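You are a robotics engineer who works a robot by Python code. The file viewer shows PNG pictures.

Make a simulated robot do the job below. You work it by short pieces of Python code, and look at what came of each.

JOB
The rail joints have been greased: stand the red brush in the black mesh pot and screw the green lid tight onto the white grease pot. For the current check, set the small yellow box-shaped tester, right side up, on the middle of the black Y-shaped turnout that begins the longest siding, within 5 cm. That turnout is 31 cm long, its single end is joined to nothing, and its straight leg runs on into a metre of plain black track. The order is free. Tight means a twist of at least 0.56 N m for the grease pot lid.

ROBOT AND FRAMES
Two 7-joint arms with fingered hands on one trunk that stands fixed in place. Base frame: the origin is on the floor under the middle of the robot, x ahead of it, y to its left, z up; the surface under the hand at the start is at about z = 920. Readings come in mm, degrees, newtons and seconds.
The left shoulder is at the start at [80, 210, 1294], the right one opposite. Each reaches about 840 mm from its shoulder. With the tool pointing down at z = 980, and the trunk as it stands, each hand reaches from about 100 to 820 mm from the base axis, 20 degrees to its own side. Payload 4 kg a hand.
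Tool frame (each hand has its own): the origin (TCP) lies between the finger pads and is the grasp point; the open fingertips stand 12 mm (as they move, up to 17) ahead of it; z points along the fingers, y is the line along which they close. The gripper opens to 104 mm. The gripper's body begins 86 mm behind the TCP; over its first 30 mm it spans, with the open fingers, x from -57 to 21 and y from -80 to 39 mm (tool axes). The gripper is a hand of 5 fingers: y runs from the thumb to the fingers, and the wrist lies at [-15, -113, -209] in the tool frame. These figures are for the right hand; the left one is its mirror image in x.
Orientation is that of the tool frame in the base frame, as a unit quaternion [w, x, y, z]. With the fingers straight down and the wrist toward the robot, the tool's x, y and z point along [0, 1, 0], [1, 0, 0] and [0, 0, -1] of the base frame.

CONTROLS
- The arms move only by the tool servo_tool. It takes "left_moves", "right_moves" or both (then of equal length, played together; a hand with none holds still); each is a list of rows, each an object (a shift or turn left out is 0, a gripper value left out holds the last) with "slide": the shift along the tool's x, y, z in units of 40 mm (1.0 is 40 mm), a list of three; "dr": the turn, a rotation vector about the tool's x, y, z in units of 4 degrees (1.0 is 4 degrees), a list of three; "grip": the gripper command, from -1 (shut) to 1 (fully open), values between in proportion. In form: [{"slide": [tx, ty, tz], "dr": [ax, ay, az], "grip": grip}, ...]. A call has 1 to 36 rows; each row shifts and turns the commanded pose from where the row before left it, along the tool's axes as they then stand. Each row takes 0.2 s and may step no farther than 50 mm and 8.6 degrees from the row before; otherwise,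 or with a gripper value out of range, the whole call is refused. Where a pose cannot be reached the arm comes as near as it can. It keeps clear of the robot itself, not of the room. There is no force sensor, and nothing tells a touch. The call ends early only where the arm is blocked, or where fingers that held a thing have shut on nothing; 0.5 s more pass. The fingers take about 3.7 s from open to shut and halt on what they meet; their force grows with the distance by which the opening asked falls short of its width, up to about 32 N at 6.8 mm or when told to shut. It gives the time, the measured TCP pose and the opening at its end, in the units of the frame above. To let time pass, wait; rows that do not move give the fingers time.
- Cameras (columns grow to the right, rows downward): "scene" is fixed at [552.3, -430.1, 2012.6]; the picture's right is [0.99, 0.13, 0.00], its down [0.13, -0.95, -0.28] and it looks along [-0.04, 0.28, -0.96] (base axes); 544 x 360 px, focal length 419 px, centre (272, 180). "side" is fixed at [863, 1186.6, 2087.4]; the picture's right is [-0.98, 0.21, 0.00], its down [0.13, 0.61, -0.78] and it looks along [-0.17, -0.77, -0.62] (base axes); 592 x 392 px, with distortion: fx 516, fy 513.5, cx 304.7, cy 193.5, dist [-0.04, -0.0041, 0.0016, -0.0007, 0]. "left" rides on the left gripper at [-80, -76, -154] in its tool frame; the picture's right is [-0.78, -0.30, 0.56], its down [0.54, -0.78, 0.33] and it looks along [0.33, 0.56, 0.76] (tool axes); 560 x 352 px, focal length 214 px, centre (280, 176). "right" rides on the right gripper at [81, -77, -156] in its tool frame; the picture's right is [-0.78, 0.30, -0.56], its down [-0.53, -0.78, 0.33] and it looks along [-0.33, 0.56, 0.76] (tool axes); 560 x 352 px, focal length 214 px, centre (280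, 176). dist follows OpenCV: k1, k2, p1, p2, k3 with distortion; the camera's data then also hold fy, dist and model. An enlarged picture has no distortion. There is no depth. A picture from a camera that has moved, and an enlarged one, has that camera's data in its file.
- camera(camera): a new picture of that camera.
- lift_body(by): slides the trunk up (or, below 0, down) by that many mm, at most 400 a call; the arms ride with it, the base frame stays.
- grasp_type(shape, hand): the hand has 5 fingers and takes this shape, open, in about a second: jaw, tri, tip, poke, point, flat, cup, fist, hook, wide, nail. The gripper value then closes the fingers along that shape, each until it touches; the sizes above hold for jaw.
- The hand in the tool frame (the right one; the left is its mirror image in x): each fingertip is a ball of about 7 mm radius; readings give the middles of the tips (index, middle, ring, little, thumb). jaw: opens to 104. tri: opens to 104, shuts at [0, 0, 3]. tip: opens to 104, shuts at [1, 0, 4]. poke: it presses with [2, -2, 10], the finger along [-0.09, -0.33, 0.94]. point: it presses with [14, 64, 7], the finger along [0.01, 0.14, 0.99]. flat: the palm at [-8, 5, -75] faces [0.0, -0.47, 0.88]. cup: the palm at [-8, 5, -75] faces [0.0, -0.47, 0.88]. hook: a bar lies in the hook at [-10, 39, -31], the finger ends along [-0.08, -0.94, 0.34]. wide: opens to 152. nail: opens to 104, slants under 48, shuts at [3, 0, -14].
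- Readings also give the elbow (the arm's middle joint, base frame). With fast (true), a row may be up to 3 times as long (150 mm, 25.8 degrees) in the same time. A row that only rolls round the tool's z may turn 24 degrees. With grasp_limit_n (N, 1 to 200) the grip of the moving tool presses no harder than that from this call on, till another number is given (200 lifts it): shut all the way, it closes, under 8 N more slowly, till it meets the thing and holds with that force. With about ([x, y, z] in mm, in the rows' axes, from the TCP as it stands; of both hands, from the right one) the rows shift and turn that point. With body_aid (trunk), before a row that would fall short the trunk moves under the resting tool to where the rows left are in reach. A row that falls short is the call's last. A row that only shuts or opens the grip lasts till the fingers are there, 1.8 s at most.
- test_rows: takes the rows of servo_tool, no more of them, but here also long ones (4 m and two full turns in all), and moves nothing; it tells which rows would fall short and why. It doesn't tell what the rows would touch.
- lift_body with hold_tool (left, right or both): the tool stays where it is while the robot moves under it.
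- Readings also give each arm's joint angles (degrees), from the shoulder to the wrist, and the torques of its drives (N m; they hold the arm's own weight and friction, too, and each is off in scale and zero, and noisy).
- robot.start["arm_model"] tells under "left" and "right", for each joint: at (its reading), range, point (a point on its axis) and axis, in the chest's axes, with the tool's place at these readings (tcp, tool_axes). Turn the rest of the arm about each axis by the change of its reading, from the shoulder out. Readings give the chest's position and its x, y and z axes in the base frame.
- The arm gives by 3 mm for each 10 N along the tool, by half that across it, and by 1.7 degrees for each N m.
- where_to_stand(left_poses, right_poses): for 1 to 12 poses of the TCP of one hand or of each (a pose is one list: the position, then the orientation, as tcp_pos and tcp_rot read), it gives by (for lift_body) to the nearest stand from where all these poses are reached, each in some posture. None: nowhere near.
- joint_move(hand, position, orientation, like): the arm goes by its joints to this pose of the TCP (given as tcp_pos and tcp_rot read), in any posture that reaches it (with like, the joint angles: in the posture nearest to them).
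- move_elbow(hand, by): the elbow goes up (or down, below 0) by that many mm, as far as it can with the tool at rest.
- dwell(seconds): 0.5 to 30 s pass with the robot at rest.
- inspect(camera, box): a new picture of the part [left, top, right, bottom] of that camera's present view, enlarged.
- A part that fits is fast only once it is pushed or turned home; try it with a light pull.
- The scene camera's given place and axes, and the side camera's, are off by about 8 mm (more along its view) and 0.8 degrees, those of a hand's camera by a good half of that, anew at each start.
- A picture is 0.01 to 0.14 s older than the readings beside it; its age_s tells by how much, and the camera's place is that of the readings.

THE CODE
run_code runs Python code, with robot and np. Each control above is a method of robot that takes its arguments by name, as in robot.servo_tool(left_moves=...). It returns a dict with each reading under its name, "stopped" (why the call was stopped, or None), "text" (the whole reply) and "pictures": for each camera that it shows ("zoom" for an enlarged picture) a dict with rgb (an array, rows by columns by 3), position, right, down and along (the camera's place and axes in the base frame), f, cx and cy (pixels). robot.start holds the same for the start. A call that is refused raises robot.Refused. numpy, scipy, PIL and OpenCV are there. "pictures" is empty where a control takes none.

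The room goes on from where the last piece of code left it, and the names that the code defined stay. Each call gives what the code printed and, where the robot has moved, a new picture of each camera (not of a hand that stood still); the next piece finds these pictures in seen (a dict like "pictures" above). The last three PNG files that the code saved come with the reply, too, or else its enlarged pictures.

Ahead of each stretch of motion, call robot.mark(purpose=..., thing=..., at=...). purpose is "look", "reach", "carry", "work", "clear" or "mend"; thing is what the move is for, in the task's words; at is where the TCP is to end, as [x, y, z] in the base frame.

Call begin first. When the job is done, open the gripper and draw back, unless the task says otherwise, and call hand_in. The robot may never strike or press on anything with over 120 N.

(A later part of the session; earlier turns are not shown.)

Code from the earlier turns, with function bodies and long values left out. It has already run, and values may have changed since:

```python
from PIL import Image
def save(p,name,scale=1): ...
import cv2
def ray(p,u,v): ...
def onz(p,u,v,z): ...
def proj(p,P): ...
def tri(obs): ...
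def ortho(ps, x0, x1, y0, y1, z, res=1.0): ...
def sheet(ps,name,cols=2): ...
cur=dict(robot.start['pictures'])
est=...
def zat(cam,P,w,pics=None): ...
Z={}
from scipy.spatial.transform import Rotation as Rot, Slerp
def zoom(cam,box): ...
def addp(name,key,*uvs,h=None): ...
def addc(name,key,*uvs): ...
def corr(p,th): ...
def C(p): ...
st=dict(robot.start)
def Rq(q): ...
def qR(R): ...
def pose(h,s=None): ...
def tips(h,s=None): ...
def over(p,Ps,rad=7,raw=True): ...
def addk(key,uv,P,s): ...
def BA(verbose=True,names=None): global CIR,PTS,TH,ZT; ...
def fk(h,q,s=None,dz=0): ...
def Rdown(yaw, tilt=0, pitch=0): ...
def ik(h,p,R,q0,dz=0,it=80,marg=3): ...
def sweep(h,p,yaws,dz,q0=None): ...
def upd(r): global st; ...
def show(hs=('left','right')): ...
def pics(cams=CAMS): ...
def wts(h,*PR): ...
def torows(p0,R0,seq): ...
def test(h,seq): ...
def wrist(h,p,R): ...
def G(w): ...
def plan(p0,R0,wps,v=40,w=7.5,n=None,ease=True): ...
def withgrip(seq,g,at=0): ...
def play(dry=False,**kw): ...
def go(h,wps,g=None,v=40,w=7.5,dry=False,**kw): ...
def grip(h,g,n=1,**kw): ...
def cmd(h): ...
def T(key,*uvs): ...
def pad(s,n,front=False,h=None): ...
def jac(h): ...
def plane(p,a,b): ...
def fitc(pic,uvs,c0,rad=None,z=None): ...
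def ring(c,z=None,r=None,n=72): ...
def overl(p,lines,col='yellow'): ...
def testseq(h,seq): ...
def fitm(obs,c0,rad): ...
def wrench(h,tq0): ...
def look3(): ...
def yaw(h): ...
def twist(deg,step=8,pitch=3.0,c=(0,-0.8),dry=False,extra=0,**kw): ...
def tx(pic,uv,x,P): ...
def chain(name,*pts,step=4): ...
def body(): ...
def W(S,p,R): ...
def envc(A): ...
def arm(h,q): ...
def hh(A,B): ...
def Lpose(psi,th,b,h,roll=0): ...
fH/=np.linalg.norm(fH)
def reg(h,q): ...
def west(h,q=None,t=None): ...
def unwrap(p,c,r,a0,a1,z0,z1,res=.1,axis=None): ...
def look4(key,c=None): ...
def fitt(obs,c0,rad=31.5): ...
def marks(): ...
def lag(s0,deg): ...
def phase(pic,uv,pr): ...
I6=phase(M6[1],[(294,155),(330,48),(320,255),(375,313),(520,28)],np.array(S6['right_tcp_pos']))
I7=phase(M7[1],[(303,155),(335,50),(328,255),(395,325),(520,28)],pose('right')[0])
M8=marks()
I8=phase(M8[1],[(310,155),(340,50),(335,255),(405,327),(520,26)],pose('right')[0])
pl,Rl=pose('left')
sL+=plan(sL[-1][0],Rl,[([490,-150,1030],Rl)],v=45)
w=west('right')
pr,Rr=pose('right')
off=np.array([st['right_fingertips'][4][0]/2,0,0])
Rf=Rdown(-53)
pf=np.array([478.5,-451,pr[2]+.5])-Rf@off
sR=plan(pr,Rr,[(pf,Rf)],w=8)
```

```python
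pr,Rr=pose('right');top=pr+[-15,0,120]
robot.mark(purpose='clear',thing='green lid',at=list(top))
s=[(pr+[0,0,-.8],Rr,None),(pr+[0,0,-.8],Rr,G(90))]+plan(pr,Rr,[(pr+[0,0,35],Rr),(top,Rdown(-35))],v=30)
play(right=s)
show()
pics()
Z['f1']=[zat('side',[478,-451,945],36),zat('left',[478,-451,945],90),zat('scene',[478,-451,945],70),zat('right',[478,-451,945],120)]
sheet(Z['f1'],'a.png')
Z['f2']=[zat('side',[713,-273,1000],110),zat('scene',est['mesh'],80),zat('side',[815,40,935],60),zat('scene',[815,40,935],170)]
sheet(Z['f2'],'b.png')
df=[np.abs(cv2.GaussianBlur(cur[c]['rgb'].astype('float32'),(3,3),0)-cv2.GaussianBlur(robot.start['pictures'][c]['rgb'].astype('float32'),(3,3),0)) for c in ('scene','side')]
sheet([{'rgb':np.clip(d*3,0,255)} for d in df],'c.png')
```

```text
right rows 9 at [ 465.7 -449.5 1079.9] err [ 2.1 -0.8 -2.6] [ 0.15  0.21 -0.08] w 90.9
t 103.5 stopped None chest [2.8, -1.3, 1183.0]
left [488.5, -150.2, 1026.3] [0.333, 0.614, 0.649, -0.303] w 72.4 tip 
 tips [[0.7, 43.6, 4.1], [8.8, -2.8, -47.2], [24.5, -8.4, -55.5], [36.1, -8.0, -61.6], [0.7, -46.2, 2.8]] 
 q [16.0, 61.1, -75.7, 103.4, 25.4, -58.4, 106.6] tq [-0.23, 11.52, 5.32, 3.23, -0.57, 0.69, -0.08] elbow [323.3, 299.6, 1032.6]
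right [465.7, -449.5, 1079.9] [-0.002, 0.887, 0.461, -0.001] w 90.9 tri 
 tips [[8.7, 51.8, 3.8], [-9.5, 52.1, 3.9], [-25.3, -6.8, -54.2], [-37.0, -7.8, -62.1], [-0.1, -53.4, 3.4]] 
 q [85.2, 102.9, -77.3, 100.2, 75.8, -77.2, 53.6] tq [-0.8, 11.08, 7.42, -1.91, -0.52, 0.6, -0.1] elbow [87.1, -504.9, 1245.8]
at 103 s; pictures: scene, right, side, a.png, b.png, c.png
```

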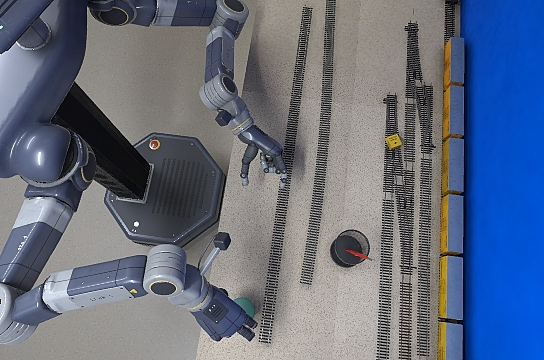

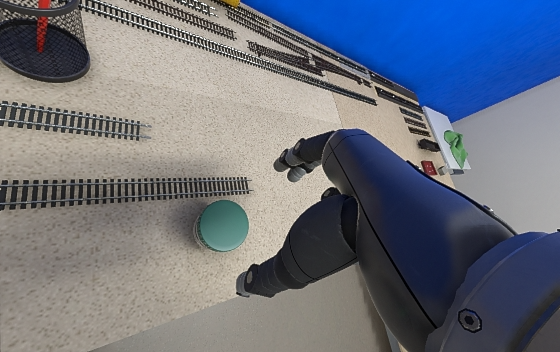

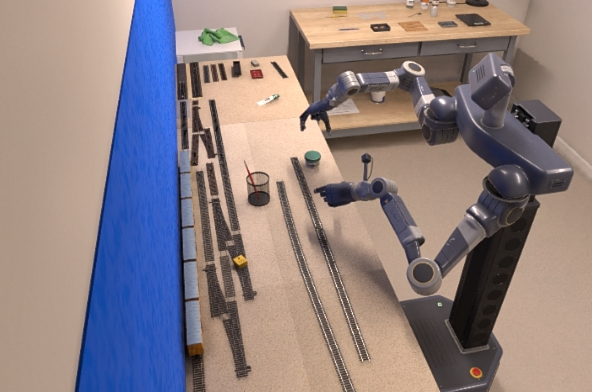

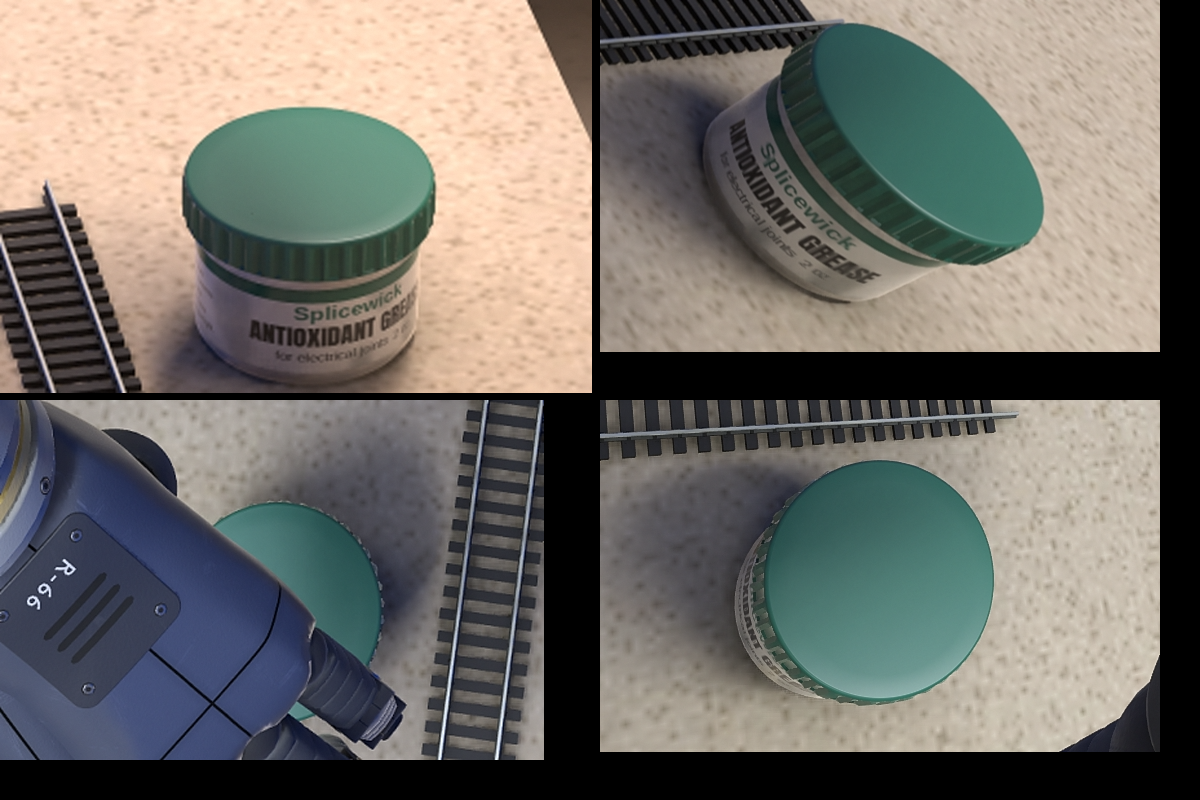

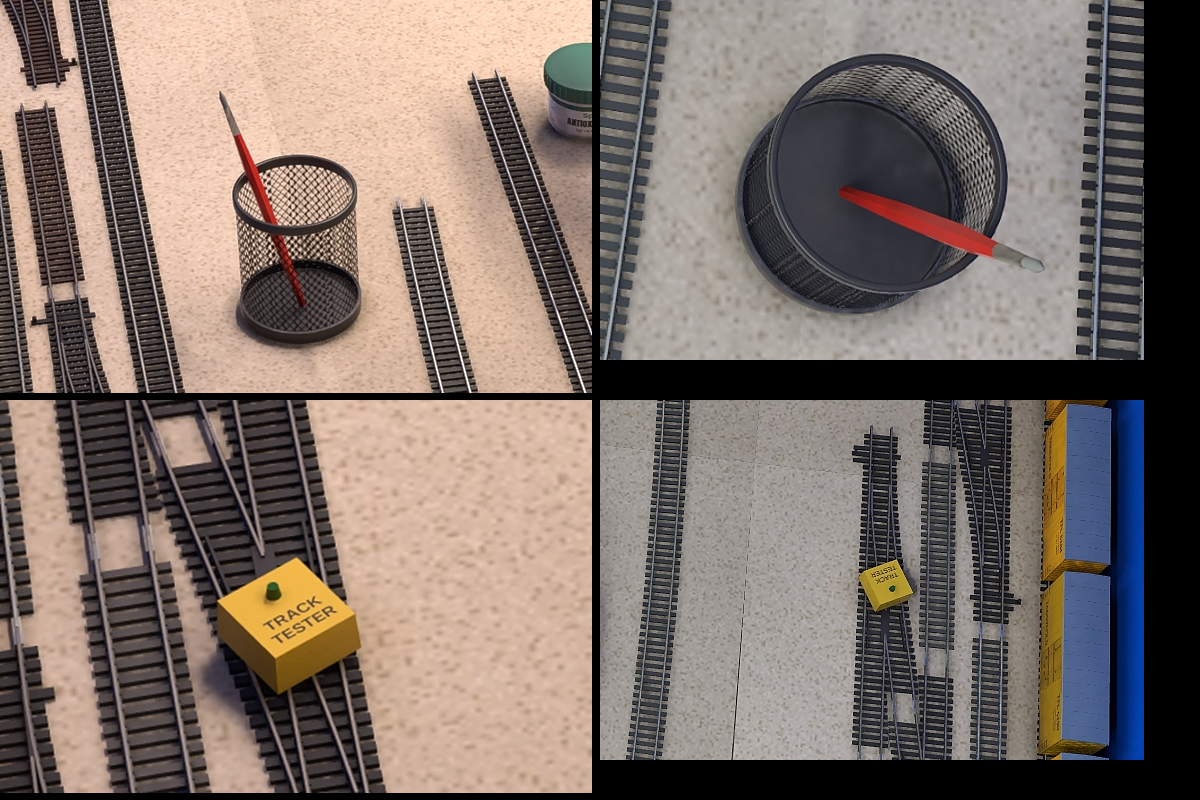

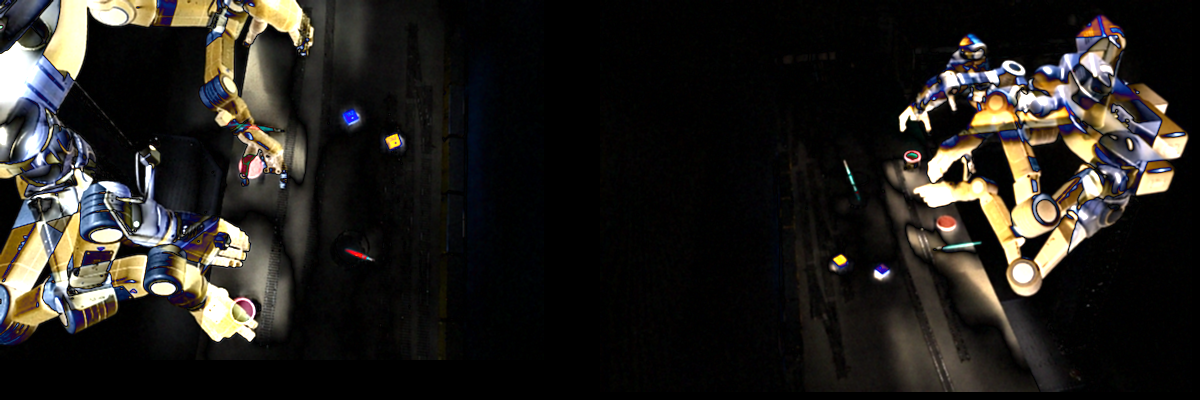

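Request:
hand_in()

```text
Handed in.
```

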